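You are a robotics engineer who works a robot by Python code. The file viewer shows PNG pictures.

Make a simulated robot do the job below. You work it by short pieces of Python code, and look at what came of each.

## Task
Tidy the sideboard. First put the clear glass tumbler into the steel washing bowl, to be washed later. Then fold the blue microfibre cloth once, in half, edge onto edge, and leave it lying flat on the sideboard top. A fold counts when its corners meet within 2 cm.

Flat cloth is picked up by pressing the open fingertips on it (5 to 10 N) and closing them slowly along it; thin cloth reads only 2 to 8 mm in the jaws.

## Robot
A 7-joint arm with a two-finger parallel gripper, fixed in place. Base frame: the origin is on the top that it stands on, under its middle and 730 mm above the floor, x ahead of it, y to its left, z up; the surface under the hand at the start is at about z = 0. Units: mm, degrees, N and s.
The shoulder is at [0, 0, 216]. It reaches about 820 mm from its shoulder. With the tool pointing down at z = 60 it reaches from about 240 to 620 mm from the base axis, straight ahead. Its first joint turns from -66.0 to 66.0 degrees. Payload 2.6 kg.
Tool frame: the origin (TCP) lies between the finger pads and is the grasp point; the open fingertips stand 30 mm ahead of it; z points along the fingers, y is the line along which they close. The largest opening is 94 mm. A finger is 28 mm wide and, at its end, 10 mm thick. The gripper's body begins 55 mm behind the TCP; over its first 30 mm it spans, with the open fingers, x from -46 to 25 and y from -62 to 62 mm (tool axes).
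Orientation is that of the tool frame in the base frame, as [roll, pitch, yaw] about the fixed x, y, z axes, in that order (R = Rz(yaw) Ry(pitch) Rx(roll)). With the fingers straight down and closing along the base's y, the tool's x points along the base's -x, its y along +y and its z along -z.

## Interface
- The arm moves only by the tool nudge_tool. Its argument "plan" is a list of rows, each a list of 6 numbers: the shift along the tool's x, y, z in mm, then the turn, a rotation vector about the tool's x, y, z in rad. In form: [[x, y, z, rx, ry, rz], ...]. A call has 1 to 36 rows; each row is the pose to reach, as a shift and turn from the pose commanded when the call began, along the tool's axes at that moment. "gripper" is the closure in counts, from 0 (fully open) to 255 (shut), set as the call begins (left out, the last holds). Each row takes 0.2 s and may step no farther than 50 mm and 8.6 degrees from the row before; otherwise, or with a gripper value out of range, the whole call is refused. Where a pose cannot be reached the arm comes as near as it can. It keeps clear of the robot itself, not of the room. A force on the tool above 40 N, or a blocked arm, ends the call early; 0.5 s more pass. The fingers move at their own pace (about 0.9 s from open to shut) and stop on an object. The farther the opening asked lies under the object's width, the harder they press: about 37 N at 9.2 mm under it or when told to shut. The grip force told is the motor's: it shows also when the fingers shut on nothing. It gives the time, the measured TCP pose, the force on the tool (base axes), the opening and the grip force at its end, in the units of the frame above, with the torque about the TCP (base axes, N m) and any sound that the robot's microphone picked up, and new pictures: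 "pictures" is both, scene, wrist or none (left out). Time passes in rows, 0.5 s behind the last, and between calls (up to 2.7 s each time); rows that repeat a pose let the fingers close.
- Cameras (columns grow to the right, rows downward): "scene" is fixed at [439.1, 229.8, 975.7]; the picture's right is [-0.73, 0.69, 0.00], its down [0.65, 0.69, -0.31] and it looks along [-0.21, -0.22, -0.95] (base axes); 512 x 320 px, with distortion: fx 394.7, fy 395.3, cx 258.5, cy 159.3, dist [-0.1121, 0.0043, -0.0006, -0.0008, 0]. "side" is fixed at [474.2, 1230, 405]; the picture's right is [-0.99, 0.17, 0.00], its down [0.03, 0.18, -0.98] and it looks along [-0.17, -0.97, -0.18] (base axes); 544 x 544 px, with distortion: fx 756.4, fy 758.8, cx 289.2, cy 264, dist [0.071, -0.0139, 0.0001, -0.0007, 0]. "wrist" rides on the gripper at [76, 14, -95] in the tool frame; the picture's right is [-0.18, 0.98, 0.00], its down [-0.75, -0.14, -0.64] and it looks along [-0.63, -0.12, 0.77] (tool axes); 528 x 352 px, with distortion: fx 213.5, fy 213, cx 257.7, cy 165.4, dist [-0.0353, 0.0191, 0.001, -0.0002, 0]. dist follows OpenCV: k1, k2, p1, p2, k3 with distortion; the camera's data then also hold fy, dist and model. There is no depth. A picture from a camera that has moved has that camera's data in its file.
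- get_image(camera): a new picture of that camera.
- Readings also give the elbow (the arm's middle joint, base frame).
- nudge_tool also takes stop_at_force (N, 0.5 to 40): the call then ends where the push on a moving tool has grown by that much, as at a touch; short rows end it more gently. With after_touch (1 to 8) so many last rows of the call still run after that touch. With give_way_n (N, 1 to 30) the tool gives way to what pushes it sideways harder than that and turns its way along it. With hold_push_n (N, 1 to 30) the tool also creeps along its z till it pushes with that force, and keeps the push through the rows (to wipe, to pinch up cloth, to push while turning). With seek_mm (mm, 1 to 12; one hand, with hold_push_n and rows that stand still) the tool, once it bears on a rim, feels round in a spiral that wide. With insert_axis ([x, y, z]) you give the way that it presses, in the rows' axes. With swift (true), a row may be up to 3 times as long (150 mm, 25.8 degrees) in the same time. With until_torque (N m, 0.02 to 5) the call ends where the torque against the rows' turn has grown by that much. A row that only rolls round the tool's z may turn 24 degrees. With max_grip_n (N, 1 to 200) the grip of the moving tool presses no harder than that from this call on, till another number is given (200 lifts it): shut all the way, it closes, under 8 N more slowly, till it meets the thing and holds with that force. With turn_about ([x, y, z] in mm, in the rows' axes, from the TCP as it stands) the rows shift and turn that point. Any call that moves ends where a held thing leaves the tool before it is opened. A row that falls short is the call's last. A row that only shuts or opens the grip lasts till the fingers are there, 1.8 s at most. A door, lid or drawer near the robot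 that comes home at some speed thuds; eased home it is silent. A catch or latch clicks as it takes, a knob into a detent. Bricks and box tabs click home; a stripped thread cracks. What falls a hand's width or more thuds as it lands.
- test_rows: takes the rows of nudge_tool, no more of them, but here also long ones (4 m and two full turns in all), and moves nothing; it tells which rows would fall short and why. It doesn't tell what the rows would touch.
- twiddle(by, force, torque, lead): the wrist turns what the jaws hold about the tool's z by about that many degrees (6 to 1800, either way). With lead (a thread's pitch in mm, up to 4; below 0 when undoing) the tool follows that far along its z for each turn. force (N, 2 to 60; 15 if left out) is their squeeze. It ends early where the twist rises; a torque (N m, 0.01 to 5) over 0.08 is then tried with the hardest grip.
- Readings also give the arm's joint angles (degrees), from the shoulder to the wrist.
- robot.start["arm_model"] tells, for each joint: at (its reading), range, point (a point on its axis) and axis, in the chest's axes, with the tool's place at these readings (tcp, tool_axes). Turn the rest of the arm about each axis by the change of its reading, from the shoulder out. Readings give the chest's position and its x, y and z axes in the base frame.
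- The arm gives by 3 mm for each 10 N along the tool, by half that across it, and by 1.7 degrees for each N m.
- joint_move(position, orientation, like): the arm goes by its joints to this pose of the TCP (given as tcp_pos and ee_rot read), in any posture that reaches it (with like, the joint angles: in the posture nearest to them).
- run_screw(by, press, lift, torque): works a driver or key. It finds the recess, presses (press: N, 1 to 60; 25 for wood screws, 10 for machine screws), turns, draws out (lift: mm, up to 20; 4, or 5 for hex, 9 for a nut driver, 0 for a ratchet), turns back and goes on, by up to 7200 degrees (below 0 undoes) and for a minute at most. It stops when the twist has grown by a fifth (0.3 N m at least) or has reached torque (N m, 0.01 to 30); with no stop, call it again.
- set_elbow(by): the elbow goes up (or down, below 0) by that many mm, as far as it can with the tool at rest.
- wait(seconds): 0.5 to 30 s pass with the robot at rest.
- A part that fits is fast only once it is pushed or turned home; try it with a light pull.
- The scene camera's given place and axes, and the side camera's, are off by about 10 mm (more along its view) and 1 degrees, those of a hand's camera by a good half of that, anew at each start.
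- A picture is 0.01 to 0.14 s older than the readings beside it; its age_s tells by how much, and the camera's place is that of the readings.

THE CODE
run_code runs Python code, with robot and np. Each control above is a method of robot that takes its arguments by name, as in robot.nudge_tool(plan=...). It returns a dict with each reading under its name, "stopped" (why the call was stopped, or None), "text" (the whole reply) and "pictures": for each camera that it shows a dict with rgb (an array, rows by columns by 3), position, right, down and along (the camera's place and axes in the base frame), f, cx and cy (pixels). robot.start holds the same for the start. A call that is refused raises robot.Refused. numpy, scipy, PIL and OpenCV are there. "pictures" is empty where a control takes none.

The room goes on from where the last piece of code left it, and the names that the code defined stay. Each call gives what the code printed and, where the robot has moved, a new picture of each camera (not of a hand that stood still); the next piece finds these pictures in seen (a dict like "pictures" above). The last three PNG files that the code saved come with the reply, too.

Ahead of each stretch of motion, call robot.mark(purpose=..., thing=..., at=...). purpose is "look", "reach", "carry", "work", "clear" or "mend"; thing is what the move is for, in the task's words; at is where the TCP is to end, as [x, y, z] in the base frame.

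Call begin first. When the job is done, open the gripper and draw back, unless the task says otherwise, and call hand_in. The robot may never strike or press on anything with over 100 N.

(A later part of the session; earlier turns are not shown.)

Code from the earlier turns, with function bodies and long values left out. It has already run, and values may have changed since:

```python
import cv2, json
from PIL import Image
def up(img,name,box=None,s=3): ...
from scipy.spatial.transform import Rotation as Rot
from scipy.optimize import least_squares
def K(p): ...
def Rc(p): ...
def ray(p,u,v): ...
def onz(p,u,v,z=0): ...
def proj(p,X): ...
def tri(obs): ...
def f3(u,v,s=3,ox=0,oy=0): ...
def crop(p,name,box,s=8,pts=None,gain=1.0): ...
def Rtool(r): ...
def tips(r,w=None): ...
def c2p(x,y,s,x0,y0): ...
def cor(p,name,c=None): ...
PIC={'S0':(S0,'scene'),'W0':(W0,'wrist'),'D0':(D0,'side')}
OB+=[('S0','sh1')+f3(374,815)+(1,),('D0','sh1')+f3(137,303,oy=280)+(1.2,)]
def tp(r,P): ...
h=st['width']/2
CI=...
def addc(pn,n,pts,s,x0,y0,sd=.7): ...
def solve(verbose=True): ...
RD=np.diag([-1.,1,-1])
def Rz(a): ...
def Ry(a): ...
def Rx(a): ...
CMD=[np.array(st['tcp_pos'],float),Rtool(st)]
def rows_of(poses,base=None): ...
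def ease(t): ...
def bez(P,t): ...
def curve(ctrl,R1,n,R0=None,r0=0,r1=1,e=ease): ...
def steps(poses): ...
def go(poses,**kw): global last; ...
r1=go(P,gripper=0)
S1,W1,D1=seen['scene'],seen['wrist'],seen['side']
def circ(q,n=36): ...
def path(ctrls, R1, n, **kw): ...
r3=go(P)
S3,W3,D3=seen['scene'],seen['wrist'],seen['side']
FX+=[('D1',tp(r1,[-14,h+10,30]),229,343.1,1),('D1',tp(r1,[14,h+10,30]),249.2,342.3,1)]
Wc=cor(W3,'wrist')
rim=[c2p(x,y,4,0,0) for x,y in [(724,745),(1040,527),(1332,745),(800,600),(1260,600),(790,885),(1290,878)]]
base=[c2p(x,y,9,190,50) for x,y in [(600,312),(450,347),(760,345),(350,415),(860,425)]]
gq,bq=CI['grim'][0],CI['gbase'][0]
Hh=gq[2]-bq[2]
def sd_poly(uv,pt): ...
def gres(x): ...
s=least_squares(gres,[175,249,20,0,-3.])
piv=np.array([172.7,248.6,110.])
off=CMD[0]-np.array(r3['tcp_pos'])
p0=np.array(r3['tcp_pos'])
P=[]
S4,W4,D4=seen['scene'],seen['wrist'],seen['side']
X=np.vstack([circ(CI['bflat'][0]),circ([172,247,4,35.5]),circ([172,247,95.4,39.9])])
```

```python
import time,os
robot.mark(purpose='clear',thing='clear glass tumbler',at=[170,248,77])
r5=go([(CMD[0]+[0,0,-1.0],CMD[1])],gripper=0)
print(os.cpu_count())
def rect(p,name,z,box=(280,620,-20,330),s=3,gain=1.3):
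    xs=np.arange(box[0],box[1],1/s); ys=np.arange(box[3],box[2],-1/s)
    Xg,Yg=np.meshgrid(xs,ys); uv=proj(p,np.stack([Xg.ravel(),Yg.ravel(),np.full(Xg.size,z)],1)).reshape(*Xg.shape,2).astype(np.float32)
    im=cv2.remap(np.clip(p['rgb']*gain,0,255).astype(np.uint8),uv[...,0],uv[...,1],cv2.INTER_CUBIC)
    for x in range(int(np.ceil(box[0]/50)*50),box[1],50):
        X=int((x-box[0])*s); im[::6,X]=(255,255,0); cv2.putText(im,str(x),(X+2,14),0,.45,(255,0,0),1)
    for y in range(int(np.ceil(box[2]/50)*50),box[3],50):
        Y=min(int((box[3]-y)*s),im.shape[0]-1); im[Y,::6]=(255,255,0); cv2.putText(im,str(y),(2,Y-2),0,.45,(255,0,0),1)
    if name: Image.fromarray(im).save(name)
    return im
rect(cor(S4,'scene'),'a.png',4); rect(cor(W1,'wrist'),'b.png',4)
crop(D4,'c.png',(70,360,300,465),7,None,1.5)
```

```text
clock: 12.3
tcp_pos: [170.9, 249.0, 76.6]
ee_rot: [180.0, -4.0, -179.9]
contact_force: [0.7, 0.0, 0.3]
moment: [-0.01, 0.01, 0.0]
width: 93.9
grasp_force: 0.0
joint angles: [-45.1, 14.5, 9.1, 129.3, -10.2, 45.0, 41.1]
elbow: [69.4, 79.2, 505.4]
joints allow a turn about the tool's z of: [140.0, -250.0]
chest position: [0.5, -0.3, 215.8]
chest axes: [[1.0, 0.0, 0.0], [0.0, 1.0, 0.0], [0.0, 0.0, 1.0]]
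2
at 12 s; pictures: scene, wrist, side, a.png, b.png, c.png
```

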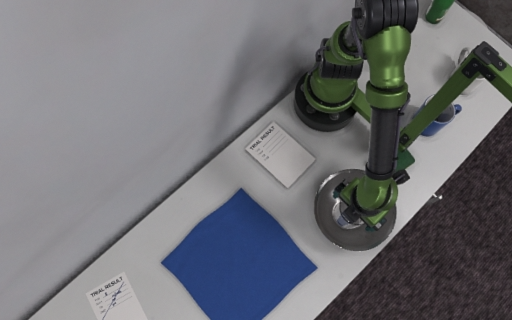

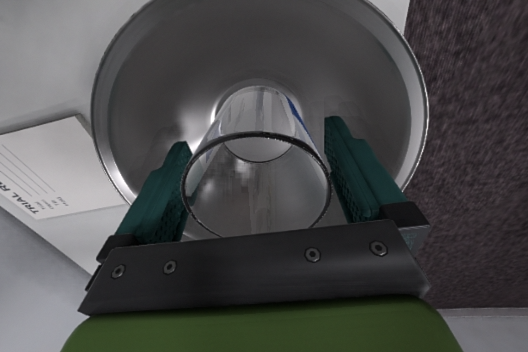

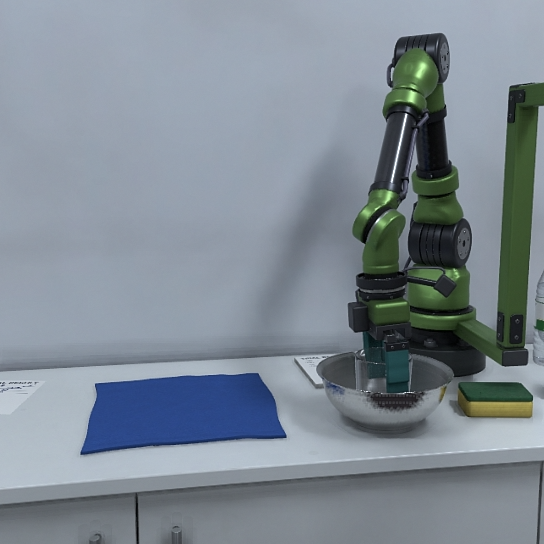

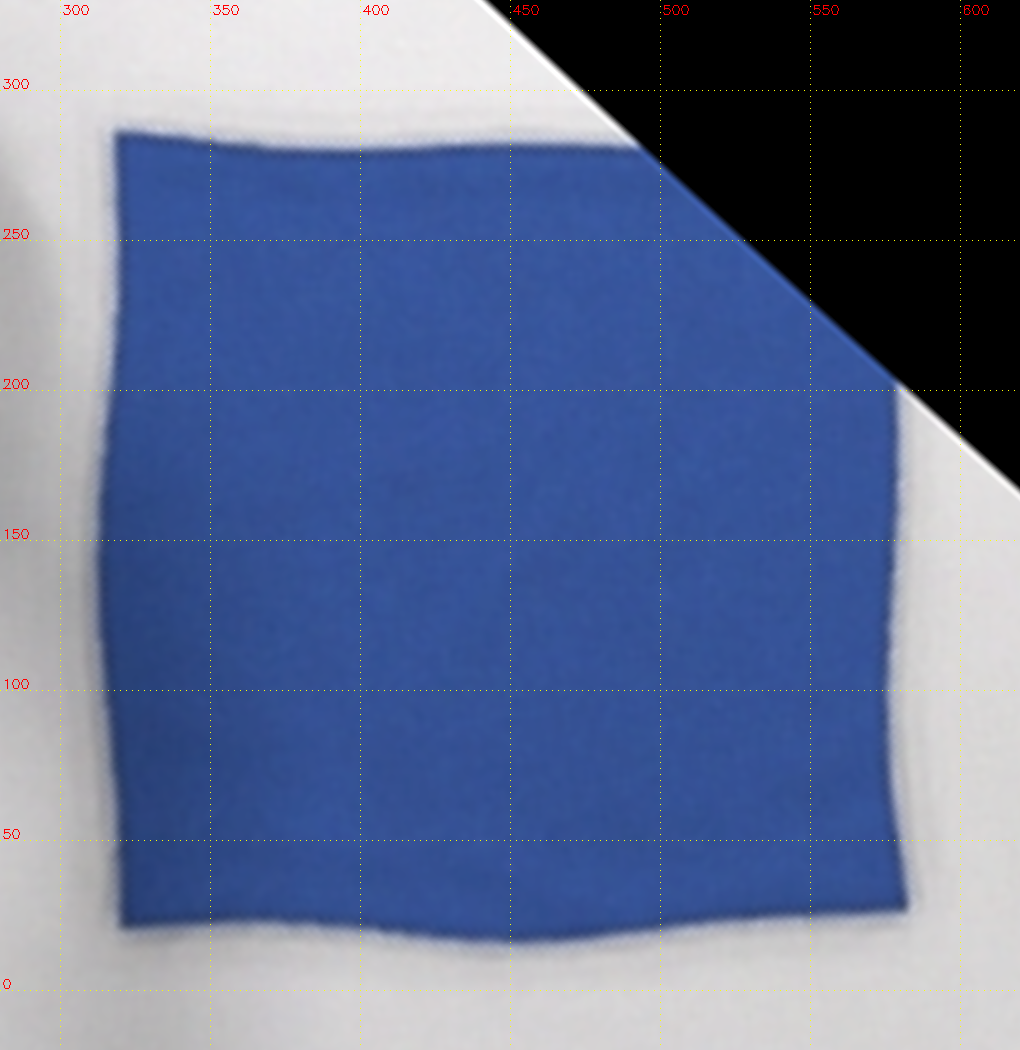

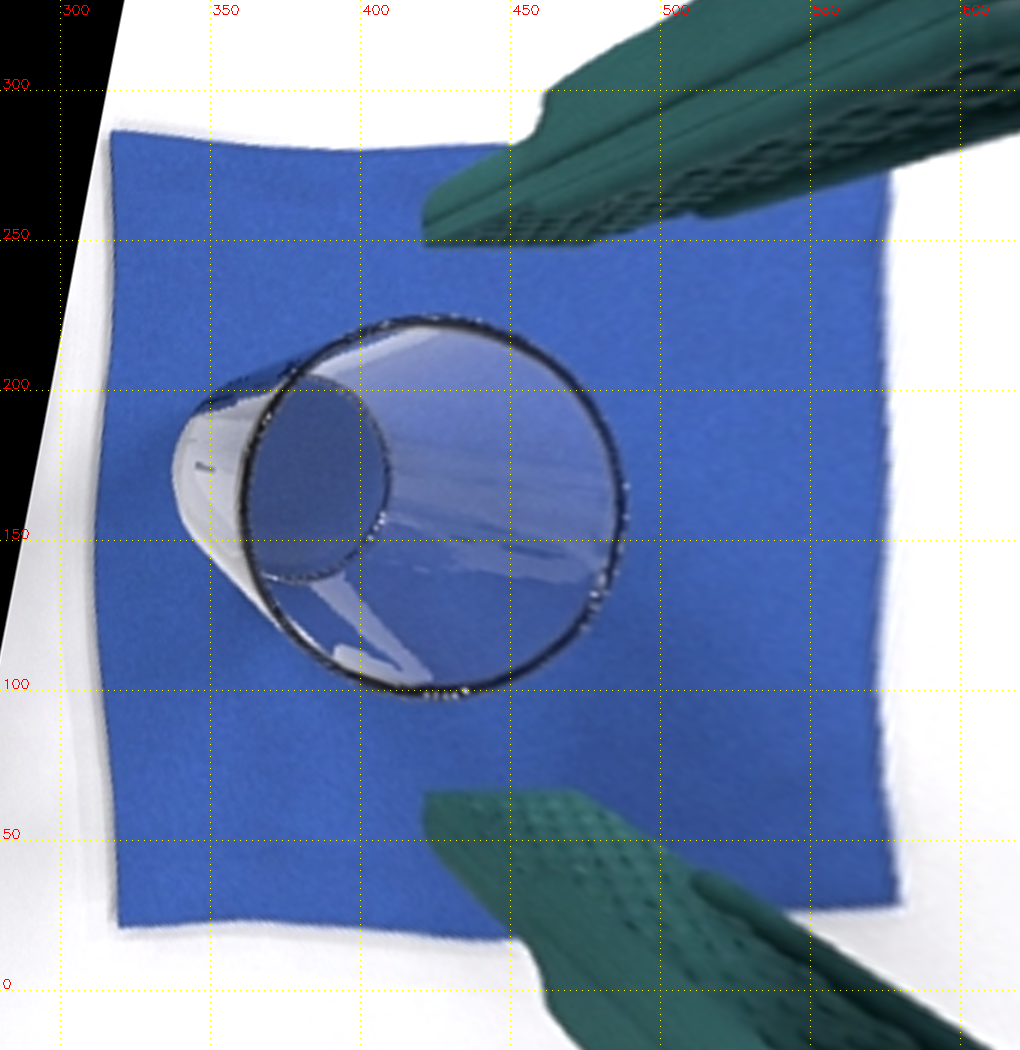

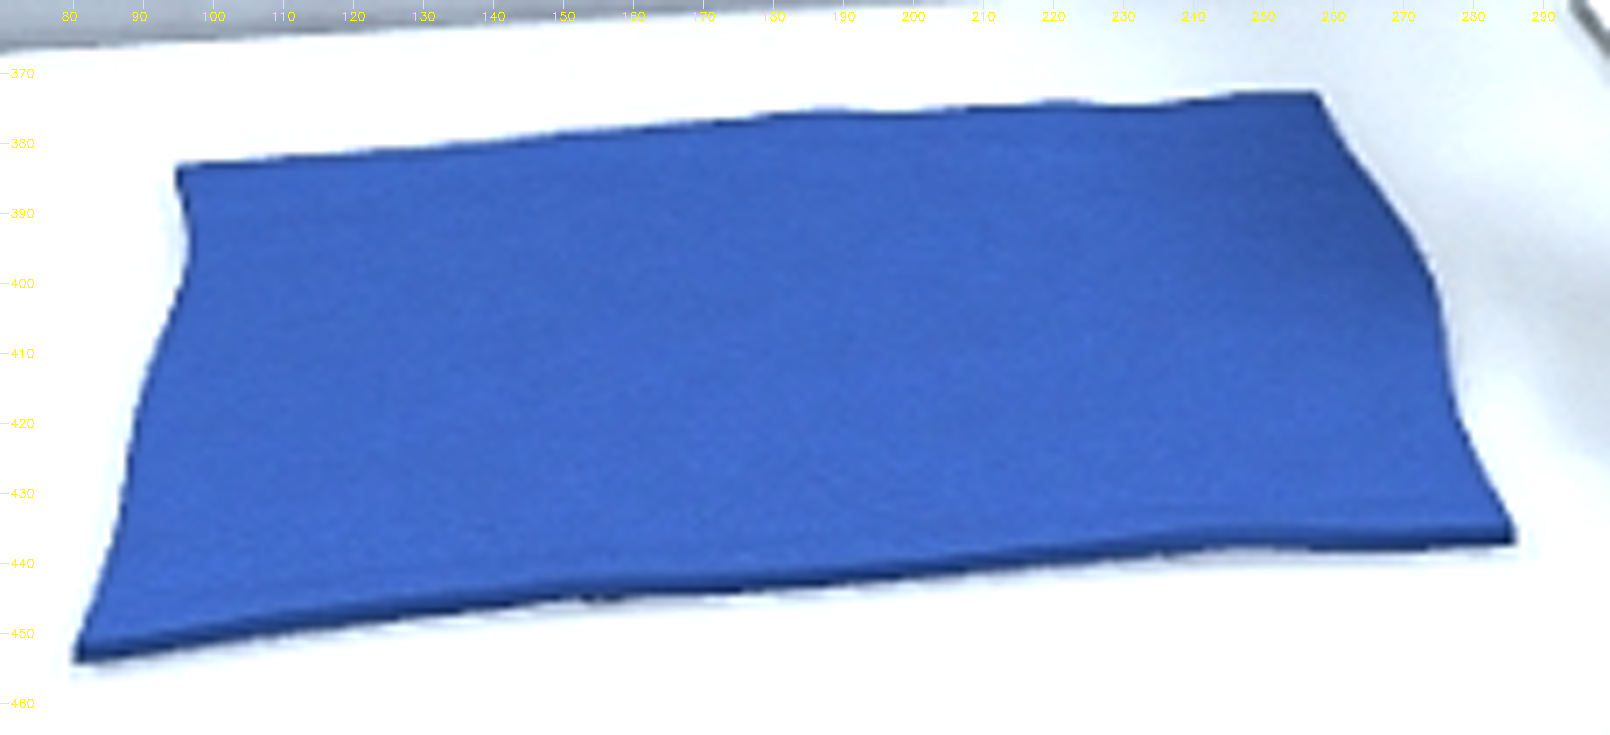

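```python
import scipy.sparse as sp
class Cloth:
    def __init__(s,n=11,Lg=.018,shear=1.0,mu=.6,L=.262,alt=False,damp=2.0):
        s.n=n;s.h=h=L/(n-1);s.mu=mu;s.damp=damp
        I,J=np.meshgrid(range(n),range(n),indexing='ij'); s.I,s.J=I.ravel(),J.ravel()
        s.X0=np.stack([s.I*h,s.J*h,0*s.I],1).astype(float); s.x=s.X0.copy(); s.v=0*s.x
        id=lambda i,j:i*n+j; T=[]
        for i in range(n-1):
            for j in range(n-1):
                a,b,c,d=id(i,j),id(i+1,j),id(i+1,j+1),id(i,j+1)
                T+=[(a,b,d),(b,c,d)] if (alt and (i+j)%2) else [(a,b,c),(a,c,d)]
        s.T=np.array(T); E={}
        for t in T:
            for k in range(3): E.setdefault(tuple(sorted((t[k],t[(k+1)%3]))),[]).append(t[(k+2)%3])
        s.E=np.array(list(E)); s.l0=np.linalg.norm(s.X0[s.E[:,0]]-s.X0[s.E[:,1]],axis=1)
        s.m=np.zeros(n*n); np.add.at(s.m,s.T.ravel(),h*h/6)
        s.k=np.where(s.l0>1.2*h,shear,1.)*120.
        B=9.81*Lg**3; rows=[];cols=[];vals=[]
        def cot(u,v): return u@v/np.linalg.norm(np.cross(u,v))
        for (a,b),o in E.items():
            if len(o)==2:
                p0,p1,p2,p3=s.X0[[a,b,o[0],o[1]]]; e0=p1-p0
                c01,c02,c03,c04=cot(e0,p2-p0),cot(e0,p3-p0),cot(-e0,p2-p1),cot(-e0,p3-p1)
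                Kk=np.array([c03+c04,c01+c02,-c01-c03,-c02-c04]); Q=np.outer(Kk,Kk)*B/(h*h)*(1 if np.linalg.norm(e0)<1.2*h else .5)
                ii=[a,b,o[0],o[1]]
                for u in range(4):
                    for w in range(4): rows.append(ii[u]);cols.append(ii[w]);vals.append(Q[u,w])
        s.Q=sp.csr_matrix((vals,(rows,cols)),shape=(n*n,n*n))
        ne=len(s.E); s.D=sp.csr_matrix((np.r_[np.ones(ne),-np.ones(ne)],(np.r_[range(ne),range(ne)],np.r_[s.E[:,0],s.E[:,1]])),shape=(ne,n*n)); s.DT=s.D.T.tocsr()
        s.dt=h*0.02; s.m=np.maximum(s.m,h*h/3)
    def run(s,T,pin=None,f=None):
        dt=s.dt
        for k in range(int(T/dt)):
            d=s.D@s.x; l=np.sqrt((d*d).sum(1)); u=d/l[:,None]; dv=((s.D@s.v)*u).sum(1)
            F=-(s.DT@(u*(s.k*((l-s.l0)+dv*dt*.25))[:,None]))-s.Q@(s.x+s.v*dt*2)
            s.v+=dt*(F/s.m[:,None]-s.damp*s.v); s.v[:,2]-=9.81*dt
            pen=-(s.x[:,2]+s.v[:,2]*dt)/dt; c=pen>0
            s.v[c,2]+=pen[c]; vt=np.hypot(s.v[c,0],s.v[c,1])+1e-12; s.v[c,:2]*=np.maximum(0,1-s.mu*pen[c]/vt)[:,None]
            if pin is not None: s.v[pin]=(f((k+1)*dt/T)-s.x[pin])/dt
            s.x+=s.v*dt
    def corners(s):
        n=s.n; return s.x[[0,n-1,n*n-1,n*(n-1)]]*1000
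    def err(s):
        A,B,C,D=s.corners(); return np.linalg.norm((C-B)[:2]),np.linalg.norm((D-A)[:2]),s.x[:,2].max()*1000
    def draw(s,W=260):
        im=np.full((W+110,W,3),235,np.uint8); sc=W/.36; x=s.x
        for view in(0,1):
            key=(x[s.T,2].mean(1)+1e-3*s.X0[s.T,0].mean(1)) if view==0 else -x[s.T,1].mean(1)
            for t in s.T[np.argsort(key)]:
                nn=np.cross(x[t[1]]-x[t[0]],x[t[2]]-x[t[0]]); nn/=np.linalg.norm(nn); g=.5+.5*abs(nn[2])
                col=np.array((60,90,220) if nn[2]>0 else (220,140,60))*g
                P=np.stack([(x[t,0]+.05)*sc,(W-(x[t,1]+.05)*sc) if view==0 else W+105-x[t,2]*sc],1).astype(np.int32)
                cv2.fillConvexPoly(im,P,col.tolist()); cv2.polylines(im,[P],True,(col*.7).tolist())
        return im
def arc(p0,p1,H):
    def f(t):
        a=np.pi*ease(min(t,1)); return p0+(p1-p0)*(1-np.cos(a))/2+np.array([0,0,H*np.sin(a)])
    return f
t0=time.time(); rowsI=[]
for shear in(1,.003):
  for mode in('mid','corner'):
    ims=[]
    for Lg in(.012,.016,.02,.025,.03):
        c=Cloth(11,Lg,shear); n=c.n
        p=n*(n-1)+(n//2 if mode=='mid' else n-1); p0=c.x[p].copy(); p1=p0*[0,1,0]+[0,0,.01]
        c.run(3,[p],arc(p0,p1,.10)); c.run(1)
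        im=c.draw(); cv2.putText(im,'%s sh%g Lg%d %d %d h%d'%((mode,shear,Lg*1000)+c.err()),(2,14),0,.42,(0,0,0),1); ims.append(im)
    rowsI.append(np.hstack(ims))
Image.fromarray(np.vstack(rowsI)).save('a.png'); print(time.time()-t0)
```

```text
42.21009063720703
at 12 s; pictures: a.png
```

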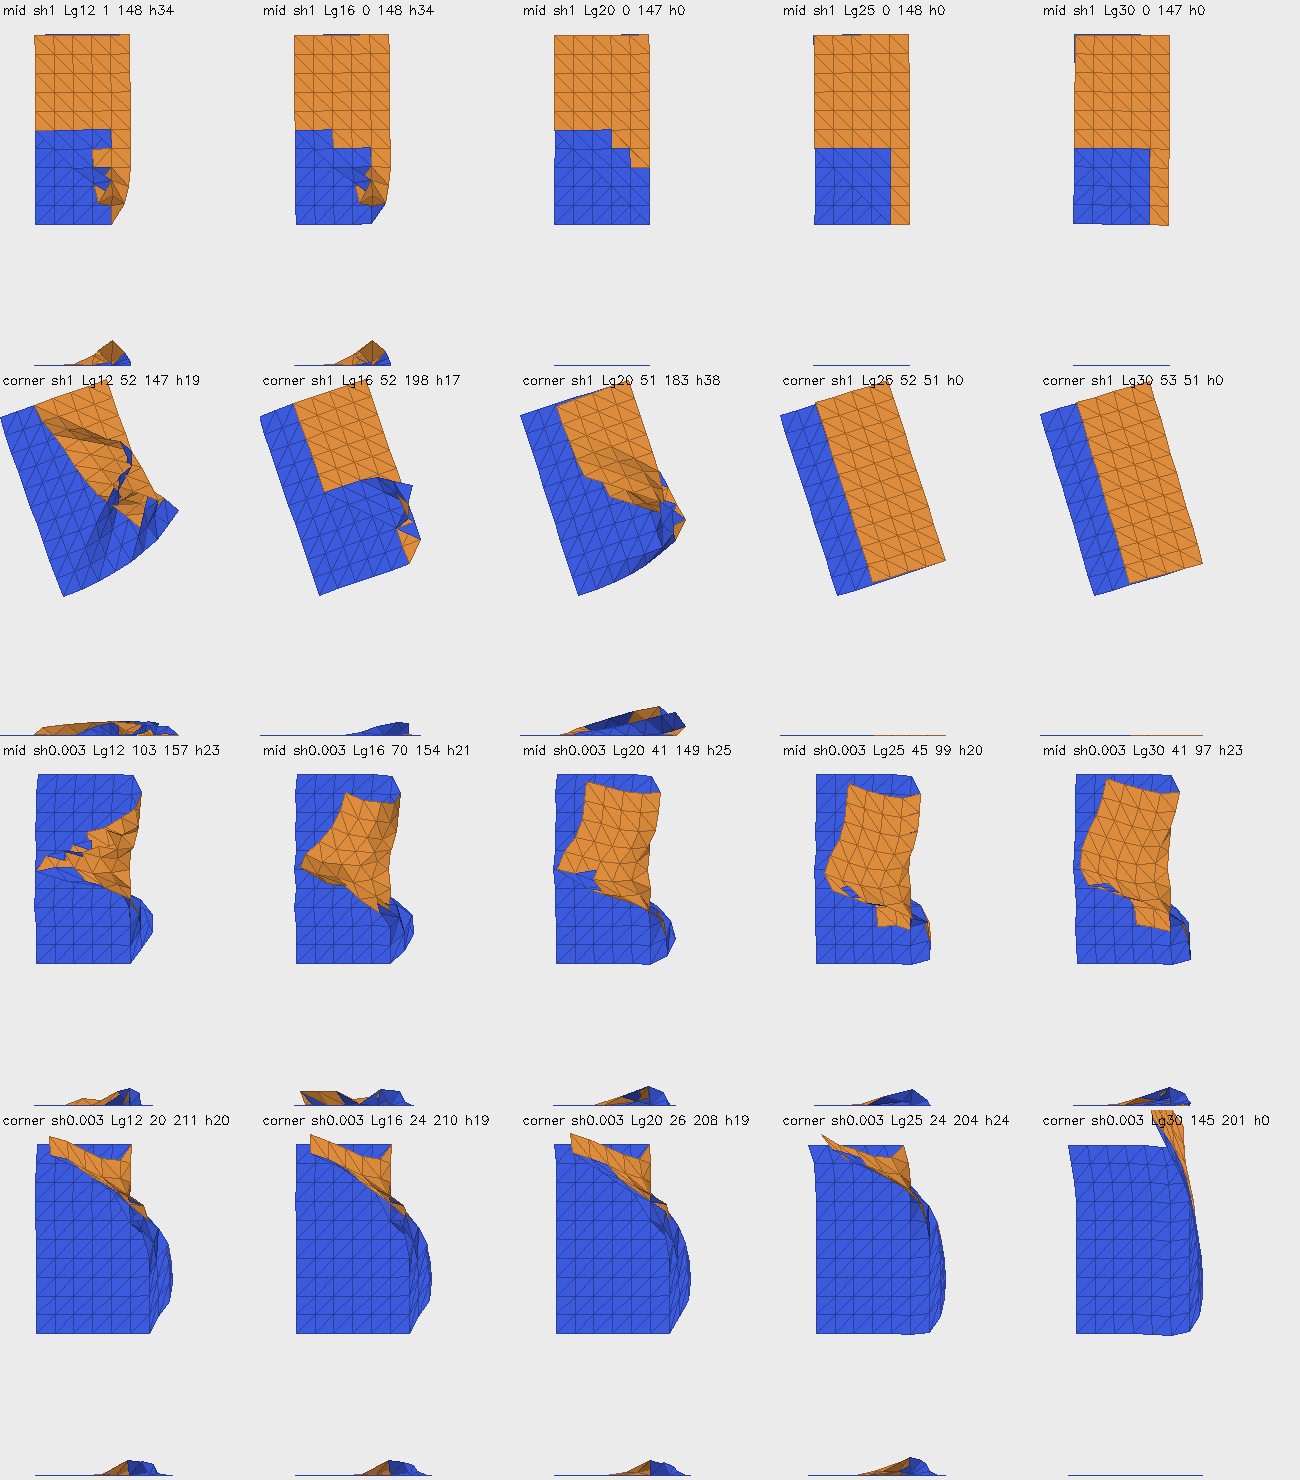

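```python
def blue(im):
    im=im.astype(float); return (im[...,2]-im[...,0])
im=rect(cor(W1,'wrist'),None,3.8,gain=1.0); 
def rawrect(p,z,box,s):
    xs=np.arange(box[0],box[1],1/s); ys=np.arange(box[2],box[3],1/s); Xg,Yg=np.meshgrid(xs,ys)
    uv=proj(p,np.stack([Xg.ravel(),Yg.ravel(),np.full(Xg.size,z)],1)).reshape(*Xg.shape,2).astype(np.float32)
    return xs,ys,cv2.remap(p['rgb'].astype(np.float32),uv[...,0],uv[...,1],cv2.INTER_LINEAR)
def edge_x(p,box):
    xs,ys,im=rawrect(p,3.8,box,4); g=cv2.GaussianBlur(im[...,0],(0,0),2); d=np.abs(np.gradient(g,axis=1))**3
    return ys,(d*xs).sum(1)/d.sum(1)
ys,ex=edge_x(cor(W1,'wrist'),(306,326,24,283)); ys2,ex2=edge_x(cor(S4,'scene'),(568,590,32,195)); ys3,ex3=edge_x(cor(W1,'wrist'),(566,590,32,265))
pl=np.full((700,1400,3),255,np.uint8)
for y,e,o,col in((ys,ex,308,(255,0,0)),(ys2,ex2,562,(0,0,255)),(ys3,ex3,562,(0,140,0))):
    cv2.polylines(pl,[np.stack([(y-15)*5,(e-o)*30],1).astype(np.int32)],False,col,1)
for y in range(20,290,10): cv2.putText(pl,str(y),((y-15)*5-8,12),0,.35,(0,0,0),1)
Image.fromarray(pl).save('a.png')
print(np.interp(160,ys,ex),np.interp(160,ys2,ex2),np.interp(160,ys3,ex3))
for yaw in(90,-90):
    Rg=Rz(yaw)@RD; print(yaw,'tool x',Rg[:,0])
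    PP=[(np.array([172,248,170.]),RD),(np.array([548,160,120.]),Rg),(np.array([548,160,33.]),Rg),(np.array([450,160,140.]),Ry(-20)@Rg),(np.array([350,160,45.]),Ry(-40)@Rg)]
    print(Ry(-40)@Rg[:,2],robot.test_rows(plan=rows_of(PP))['text'])
```

```text
311.4787397607807 579.54852902738 576.6804098802335
90 tool x [-0. -1.  0.]
[ 0.6  0.  -0.8] every row is in reach
-90 tool x [-0.  1.  0.]
[ 0.6  0.  -0.8] every row is in reach
at 12 s; pictures: scene, wrist, side, a.png
```

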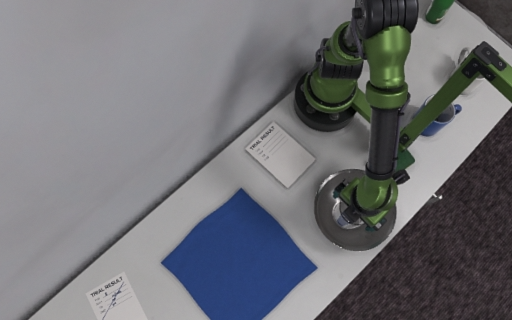

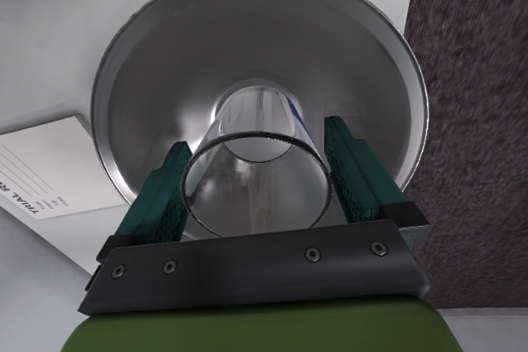

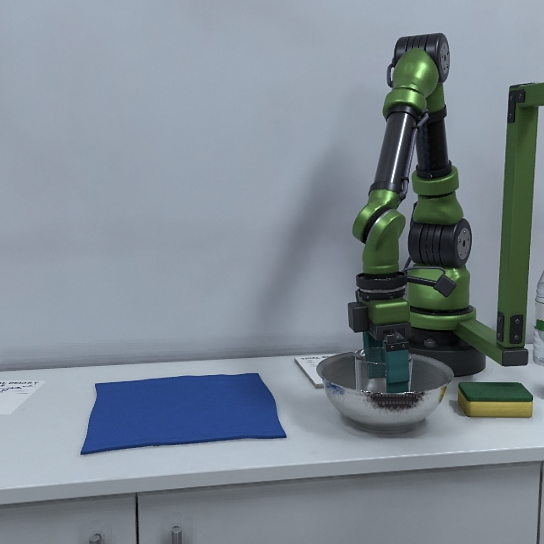

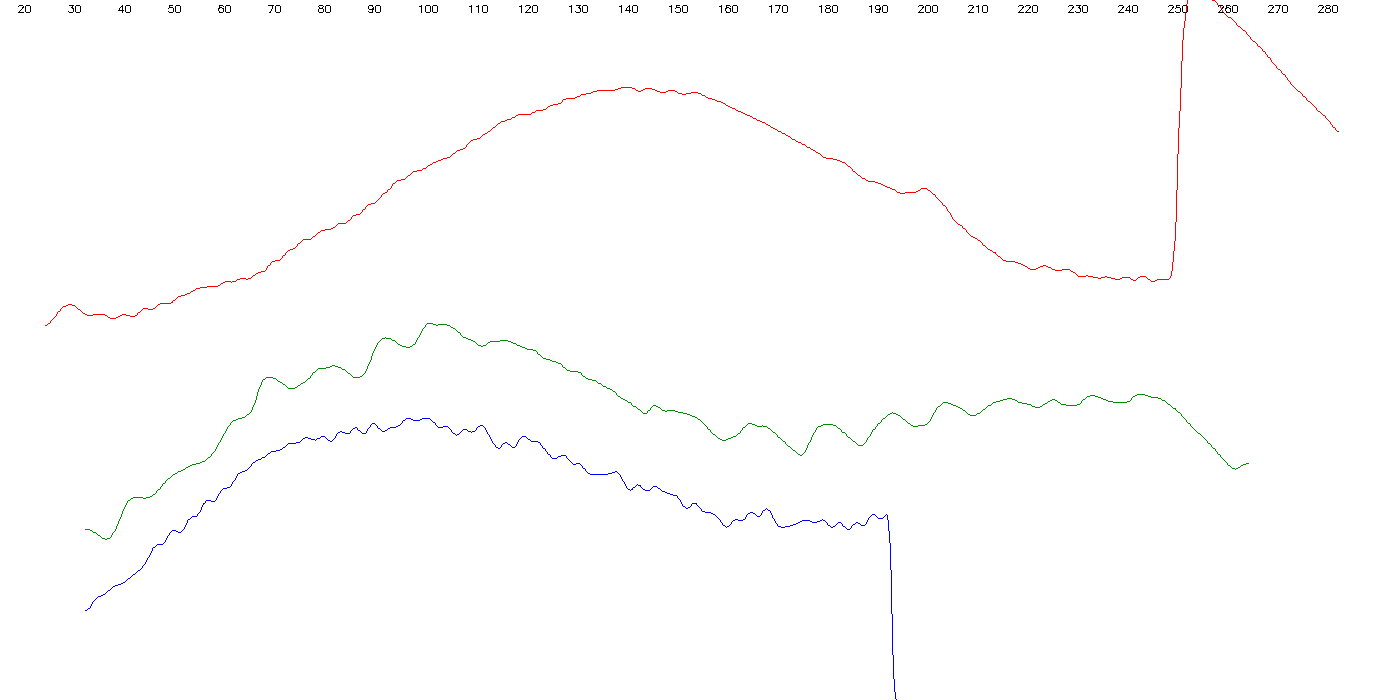

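```python
RG=Rz(-90)@RD
p0=CMD[0].copy(); up_=-CMD[1][:,2]
pa=p0+up_*62
P=path([[p0,pa],[pa,pa+up_*45,[230,238,190],[330,214,175]],[[330,214,175],[450,185,157],[548.5,160,150],[548.5,160,72]]],RG,21,r0=.25,r1=.95)
for p,R in P: print(p,Rot.from_matrix(R@RD.T).as_euler('xyz',degrees=True))
print(steps(P)); print(robot.test_rows(plan=rows_of(P))['text'])
```

```text
[170.3 247.7  80.8] [-0.1  4.   0.1]
[171.  247.7  90.4] [-0.1  4.   0.1]
[172.1 247.8 105.7] [-0.1  4.   0.1]
[173.5 247.8 126. ] [-0.1  4.   0.1]
[176.4 247.6 150.3] [-0.1  4.   0.1]
[193.7 244.5 171.6] [-0.2  3.9 -2.5]
[222.8 238.5 180.7] [-0.3  3.7 -7. ]
[255.5 231.3 182.3] [ -0.5   3.5 -12.5]
[289.8 223.5 180.1] [ -0.6   3.2 -18.7]
[324.8 215.3 175.8] [ -0.7   2.9 -25.6]
[360.  206.7 170.6] [ -0.8   2.6 -32.8]
[394.8 198.2 165.5] [ -0.9   2.2 -40.4]
[428.6 189.9 159.8] [ -0.9   1.8 -48. ]
[460.5 182.  153. ] [ -0.8   1.5 -55.6]
[489.5 174.8 144.1] [ -0.7   1.1 -63. ]
[514.3 168.6 132.1] [ -0.6   0.8 -69.9]
[532.8 164.  116.7] [ -0.4   0.5 -76.3]
[543.4 161.3  99.7] [ -0.3   0.3 -81.9]
[547.5 160.3  85. ] [ -0.1   0.1 -86.5]
[548.4 160.   75.4] [  0.   0. -90.]
[548.5 160.   72. ] [  0.   0. -90.]
(np.float64(36.56355868121233), np.float64(7.659840179218095))
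every row is in reach
at 12 s; pictures: scene, wrist, side
```

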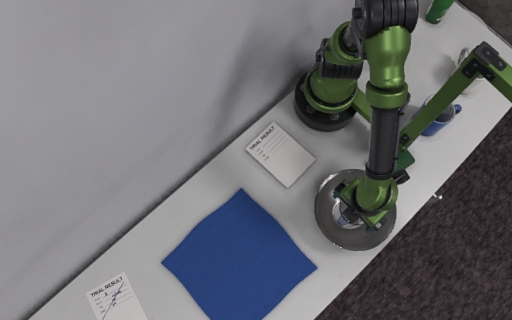

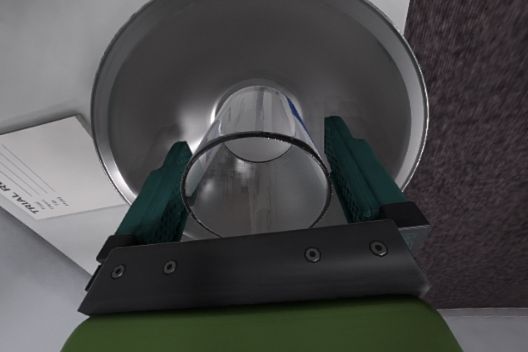

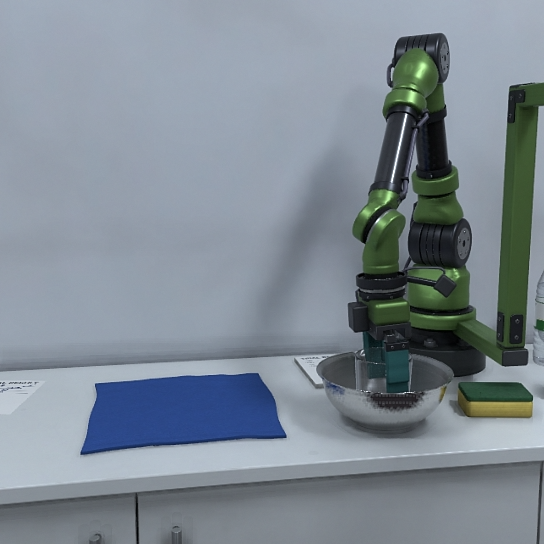

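```python
CMD[:]=[np.array([171.8,248.4,76.6]),Ry(4)@RD]
p0=CMD[0].copy(); up_=-CMD[1][:,2]; pa=p0+up_*62
P=path([[p0,pa],[pa,pa+up_*45,[230,238,190],[330,214,175]],[[330,214,175],[450,185,157],[548.5,160,150],[548.5,160,72]]],RG,21,r0=.25,r1=.95)
robot.mark(purpose='reach',thing='blue microfibre cloth, middle of its far edge',at=[548.5,160,33])
r6=go(P)
```

```text
clock: 16.8
tcp_pos: [546.7, 158.7, 71.3]
ee_rot: [-180.0, -0.1, 90.0]
contact_force: [0.8, -0.7, 0.1]
moment: [-0.01, 0.01, 0.01]
width: 93.9
grasp_force: 0.0
joint angles: [-23.5, 57.2, -15.6, 56.4, -8.8, 80.6, 76.6]
elbow: [253.6, 103.5, 360.5]
joints allow a turn about the tool's z of: [150.0, -270.0]
chest position: [0.5, -0.3, 215.8]
chest axes: [[1.0, 0.0, 0.0], [0.0, 1.0, 0.0], [0.0, 0.0, 1.0]]
at 17 s; pictures: scene, wrist, side
```

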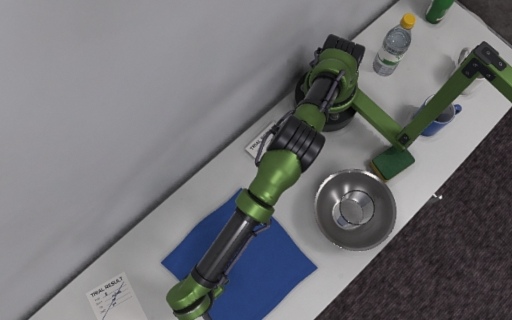

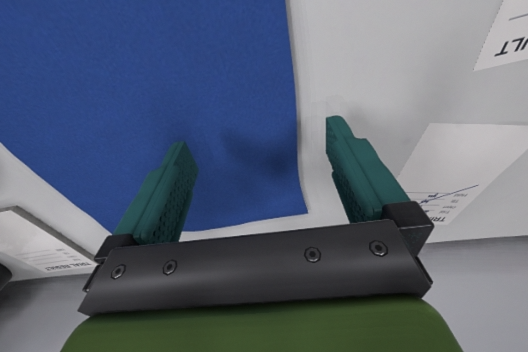

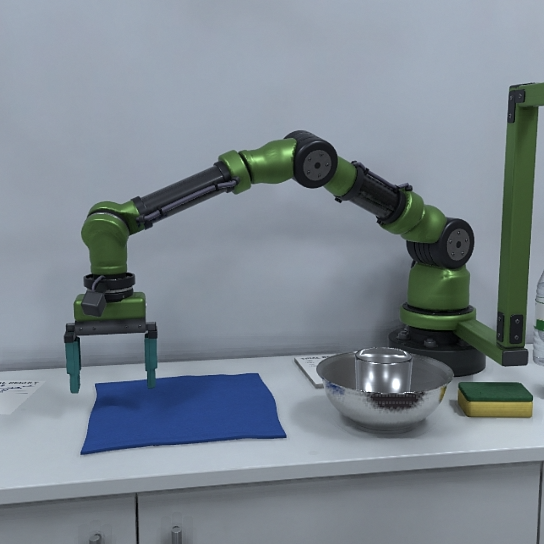

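```python
S6,W6,D6=seen['scene'],seen['wrist'],seen['side']
Wc=cor(W6,'wrist')
rect(Wc,'a.png',3.7,box=(460,640,0,260),s=4)
ys,ex=edge_x(Wc,(568,590,60,225)); print([(y,round(float(np.interp(y,ys,ex)),1)) for y in range(70,225,15)])
print('D',onz(Wc,308,213.5,3.7))
crop(D6,'b.png',(50,280,200,460),6,proj(cor(D6,'side'),tips(r6)),1.3)
```

```text
[(70, 580.2), (85, 578.9), (100, 578.4), (115, 578.9), (130, 580.5), (145, 582.1), (160, 582.1), (175, 582.1), (190, 582.2), (205, 582.0), (220, 581.5)]
D [585.6  28.6   3.7]
at 17 s; pictures: a.png, b.png
```

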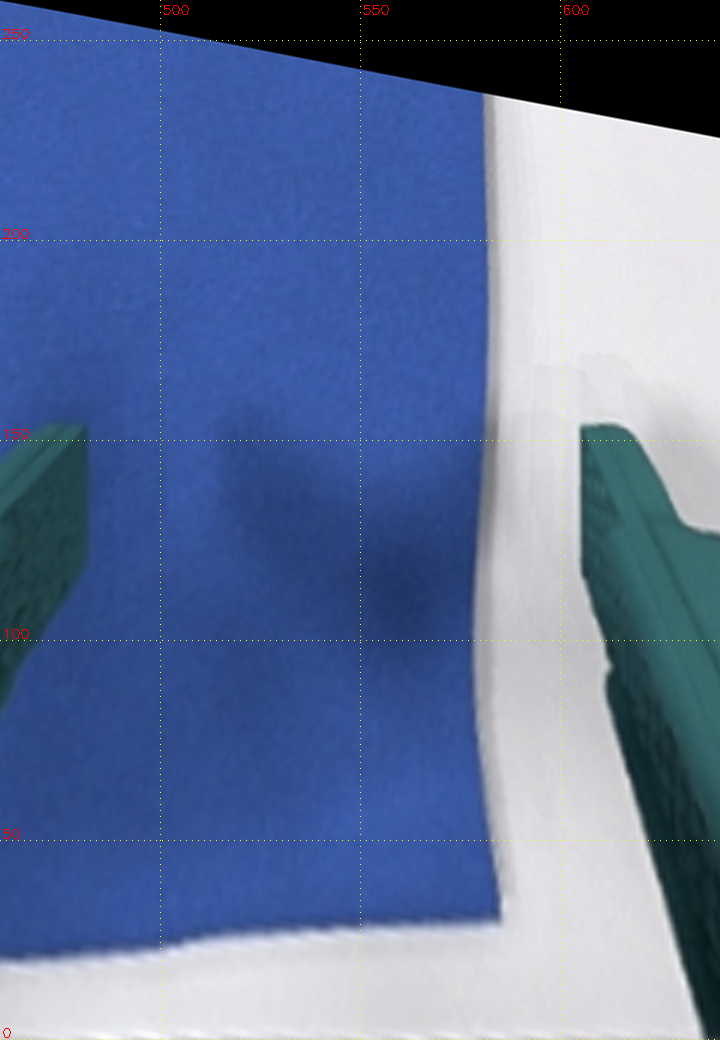

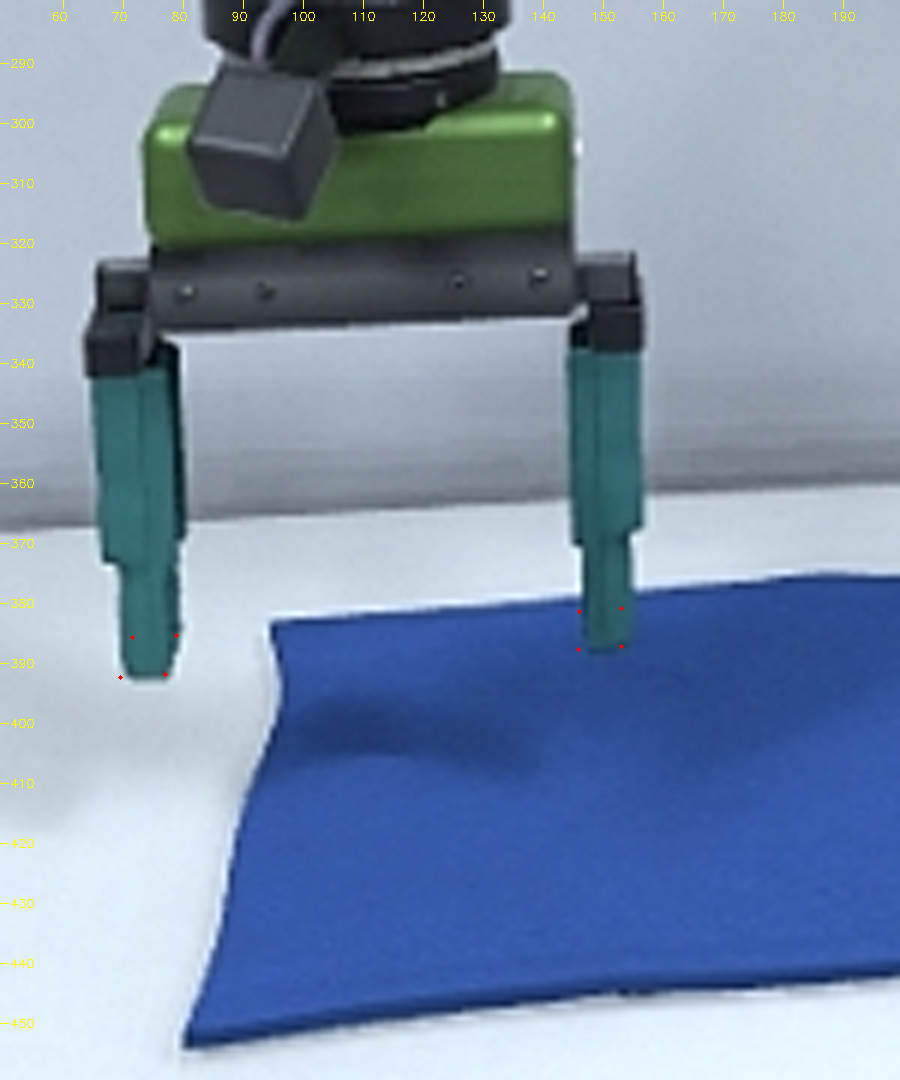

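```python
CMD[:]=[np.array(r6['tcp_pos'],float),RG.copy()]
P=curve([CMD[0],[549.5,160.5,55],[549.5,160.5,36.5]],RG,5)
r=go(P,gripper=135)
r7=go([P[-1]]*5,hold_push_n=7)
```

```text
clock: 18.3
tcp_pos: [549.0, 161.8, 34.5]
ee_rot: [-179.7, 0.0, 89.8]
contact_force: [0.7, -0.1, -0.5]
moment: [0.03, 0.01, 0.02]
width: 64.0
grasp_force: 0.1
joint angles: [-23.3, 61.1, -15.0, 55.4, -7.2, 77.1, 78.0]
elbow: [264.6, 103.4, 341.1]
joints allow a turn about the tool's z of: [130.0, -270.0]
chest position: [0.5, -0.3, 215.8]
chest axes: [[1.0, 0.0, 0.0], [0.0, 1.0, 0.0], [0.0, 0.0, 1.0]]
clock: 19.4
tcp_pos: [550.0, 161.1, 31.9]
ee_rot: [-179.7, -0.1, 89.8]
contact_force: [-0.5, -0.9, 7.0]
mean force: [-0.87, -0.24, 4.44]
moment: [-0.02, 0.15, -0.01]
width: 44.8
grasp_force: 0.8
joint angles: [-23.2, 61.5, -15.0, 55.1, -7.0, 77.0, 78.1]
elbow: [266.1, 107.2, 343.1]
joints allow a turn about the tool's z of: [120.0, -270.0]
chest position: [0.5, -0.3, 215.8]
chest axes: [[1.0, 0.0, 0.0001], [0.0, 1.0, 0.0], [-0.0001, 0.0, 1.0]]
at 19 s; pictures: scene, wrist, side
```

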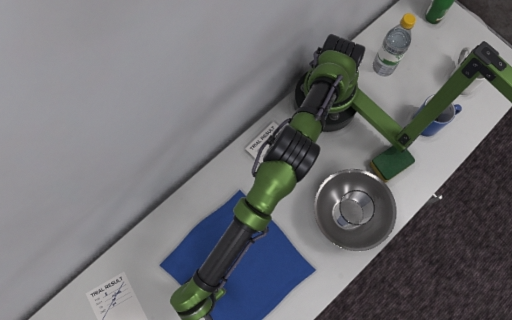

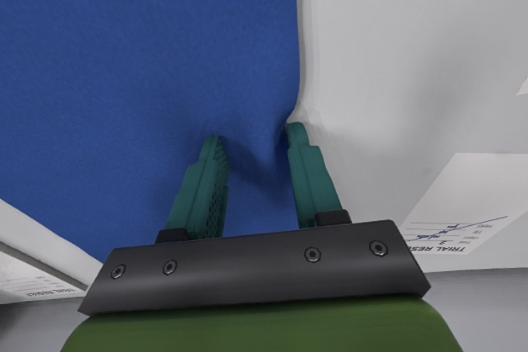

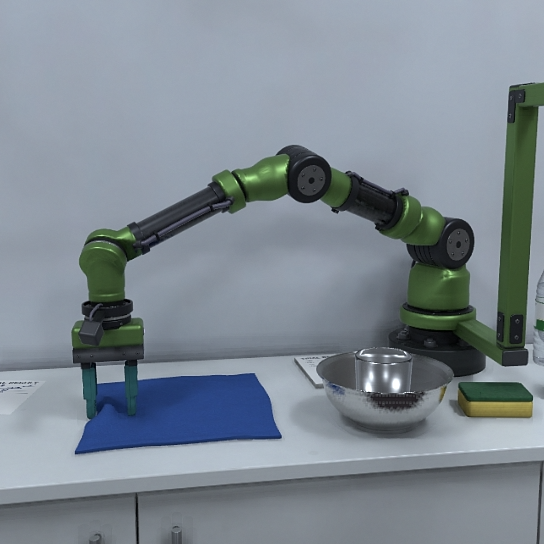

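```python
S7,W7,D7=seen['scene'],seen['wrist'],seen['side']
crop(W7,'a.png',(180,60,350,240),6,None,1.8)
crop(D7,'b.png',(60,355,190,465),9,None,1.5)
rect(cor(S7,'scene'),'c.png',3.7)
```

```text
at 19 s; pictures: a.png, b.png, c.png
```

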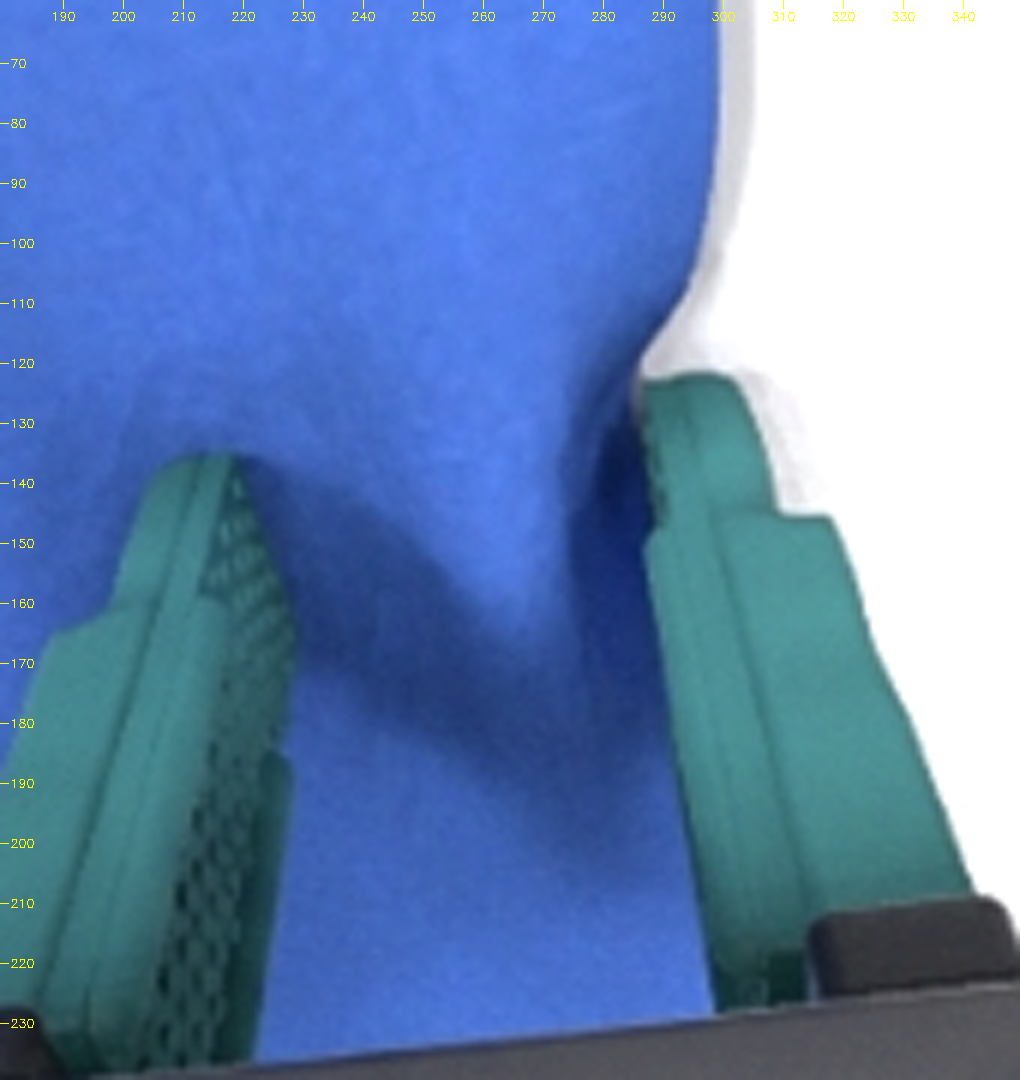

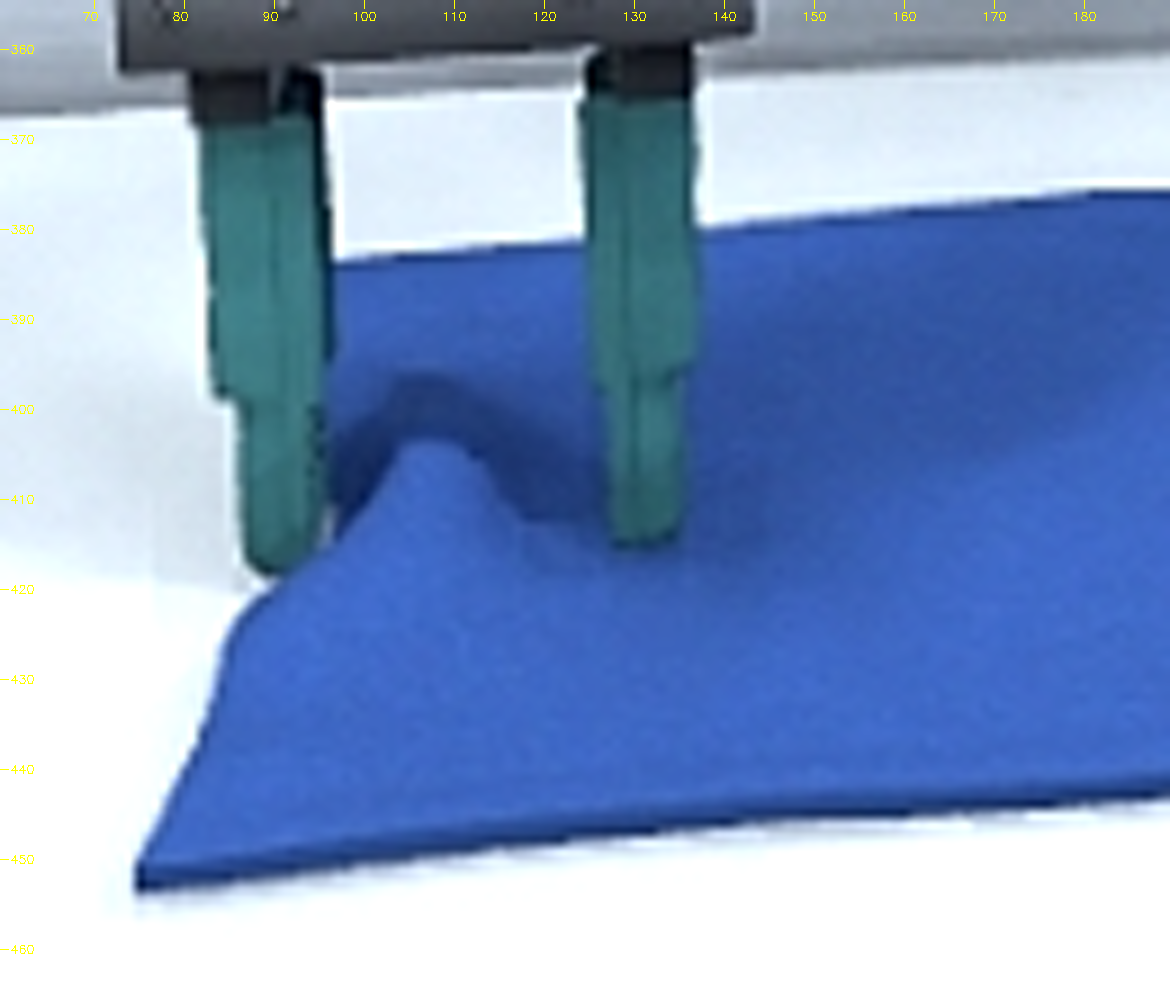

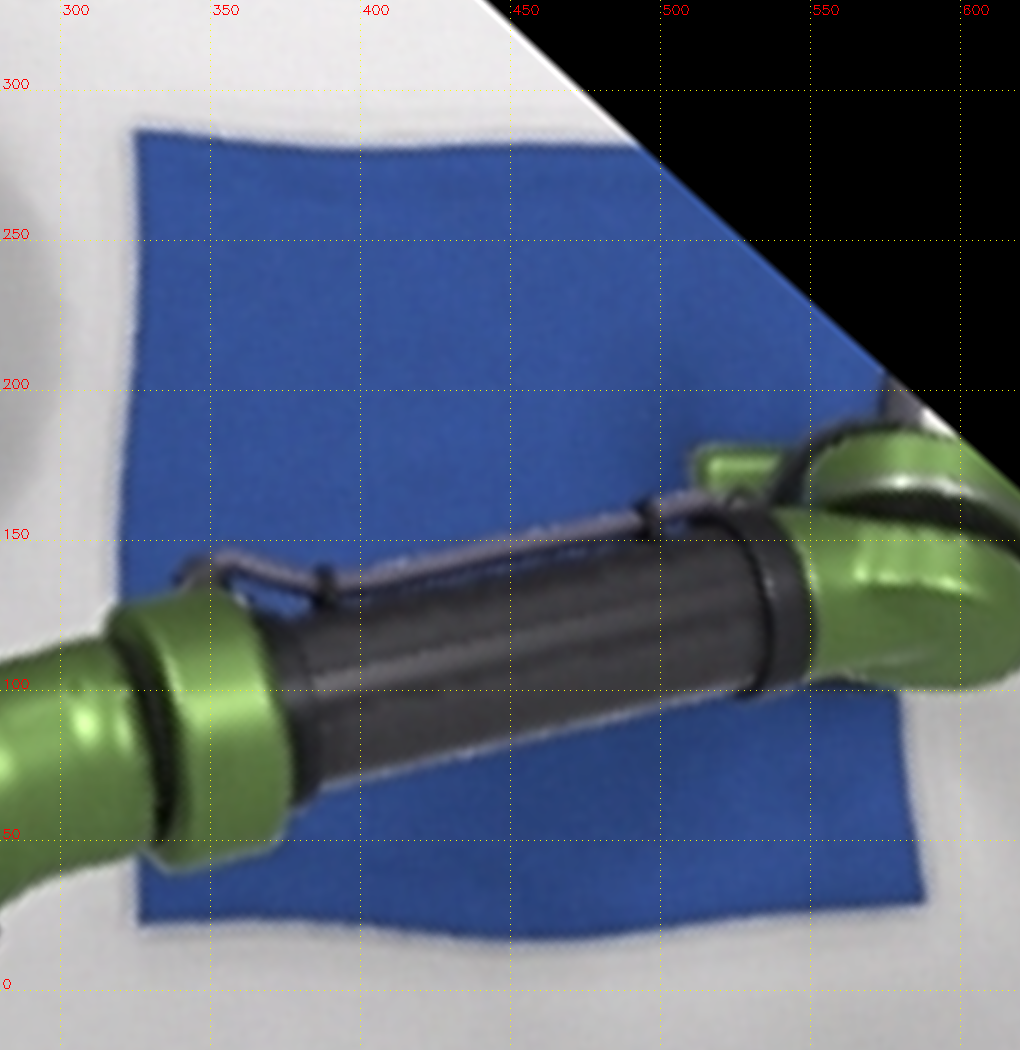

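```python
robot.mark(purpose='reach',thing='blue microfibre cloth, pinch up its far edge',at=[550,161,32])
r=robot.nudge_tool(plan=[[0,0,0,0,0,0]]*10,gripper=255,hold_push_n=6,max_grip_n=20); print(r['text']); r8=last=r
```

```text
clock: 23.6
tcp_pos: [549.9, 161.5, 32.0]
ee_rot: [-179.7, -0.1, 89.7]
contact_force: [-1.8, -0.3, 6.2]
mean force: [-1.6, -0.58, 6.05]
moment: [0.0, 0.09, 0.03]
width: 5.5
grasp_force: 20.8
joint angles: [-23.3, 61.5, -15.0, 55.2, -7.0, 76.9, 78.1]
elbow: [266.1, 107.2, 343.1]
joints allow a turn about the tool's z of: [120.0, -270.0]
chest position: [0.5, -0.3, 215.8]
chest axes: [[1.0, 0.0, 0.0001], [0.0, 1.0, 0.0], [-0.0001, 0.0, 1.0]]
at 24 s; pictures: scene, wrist, side
```

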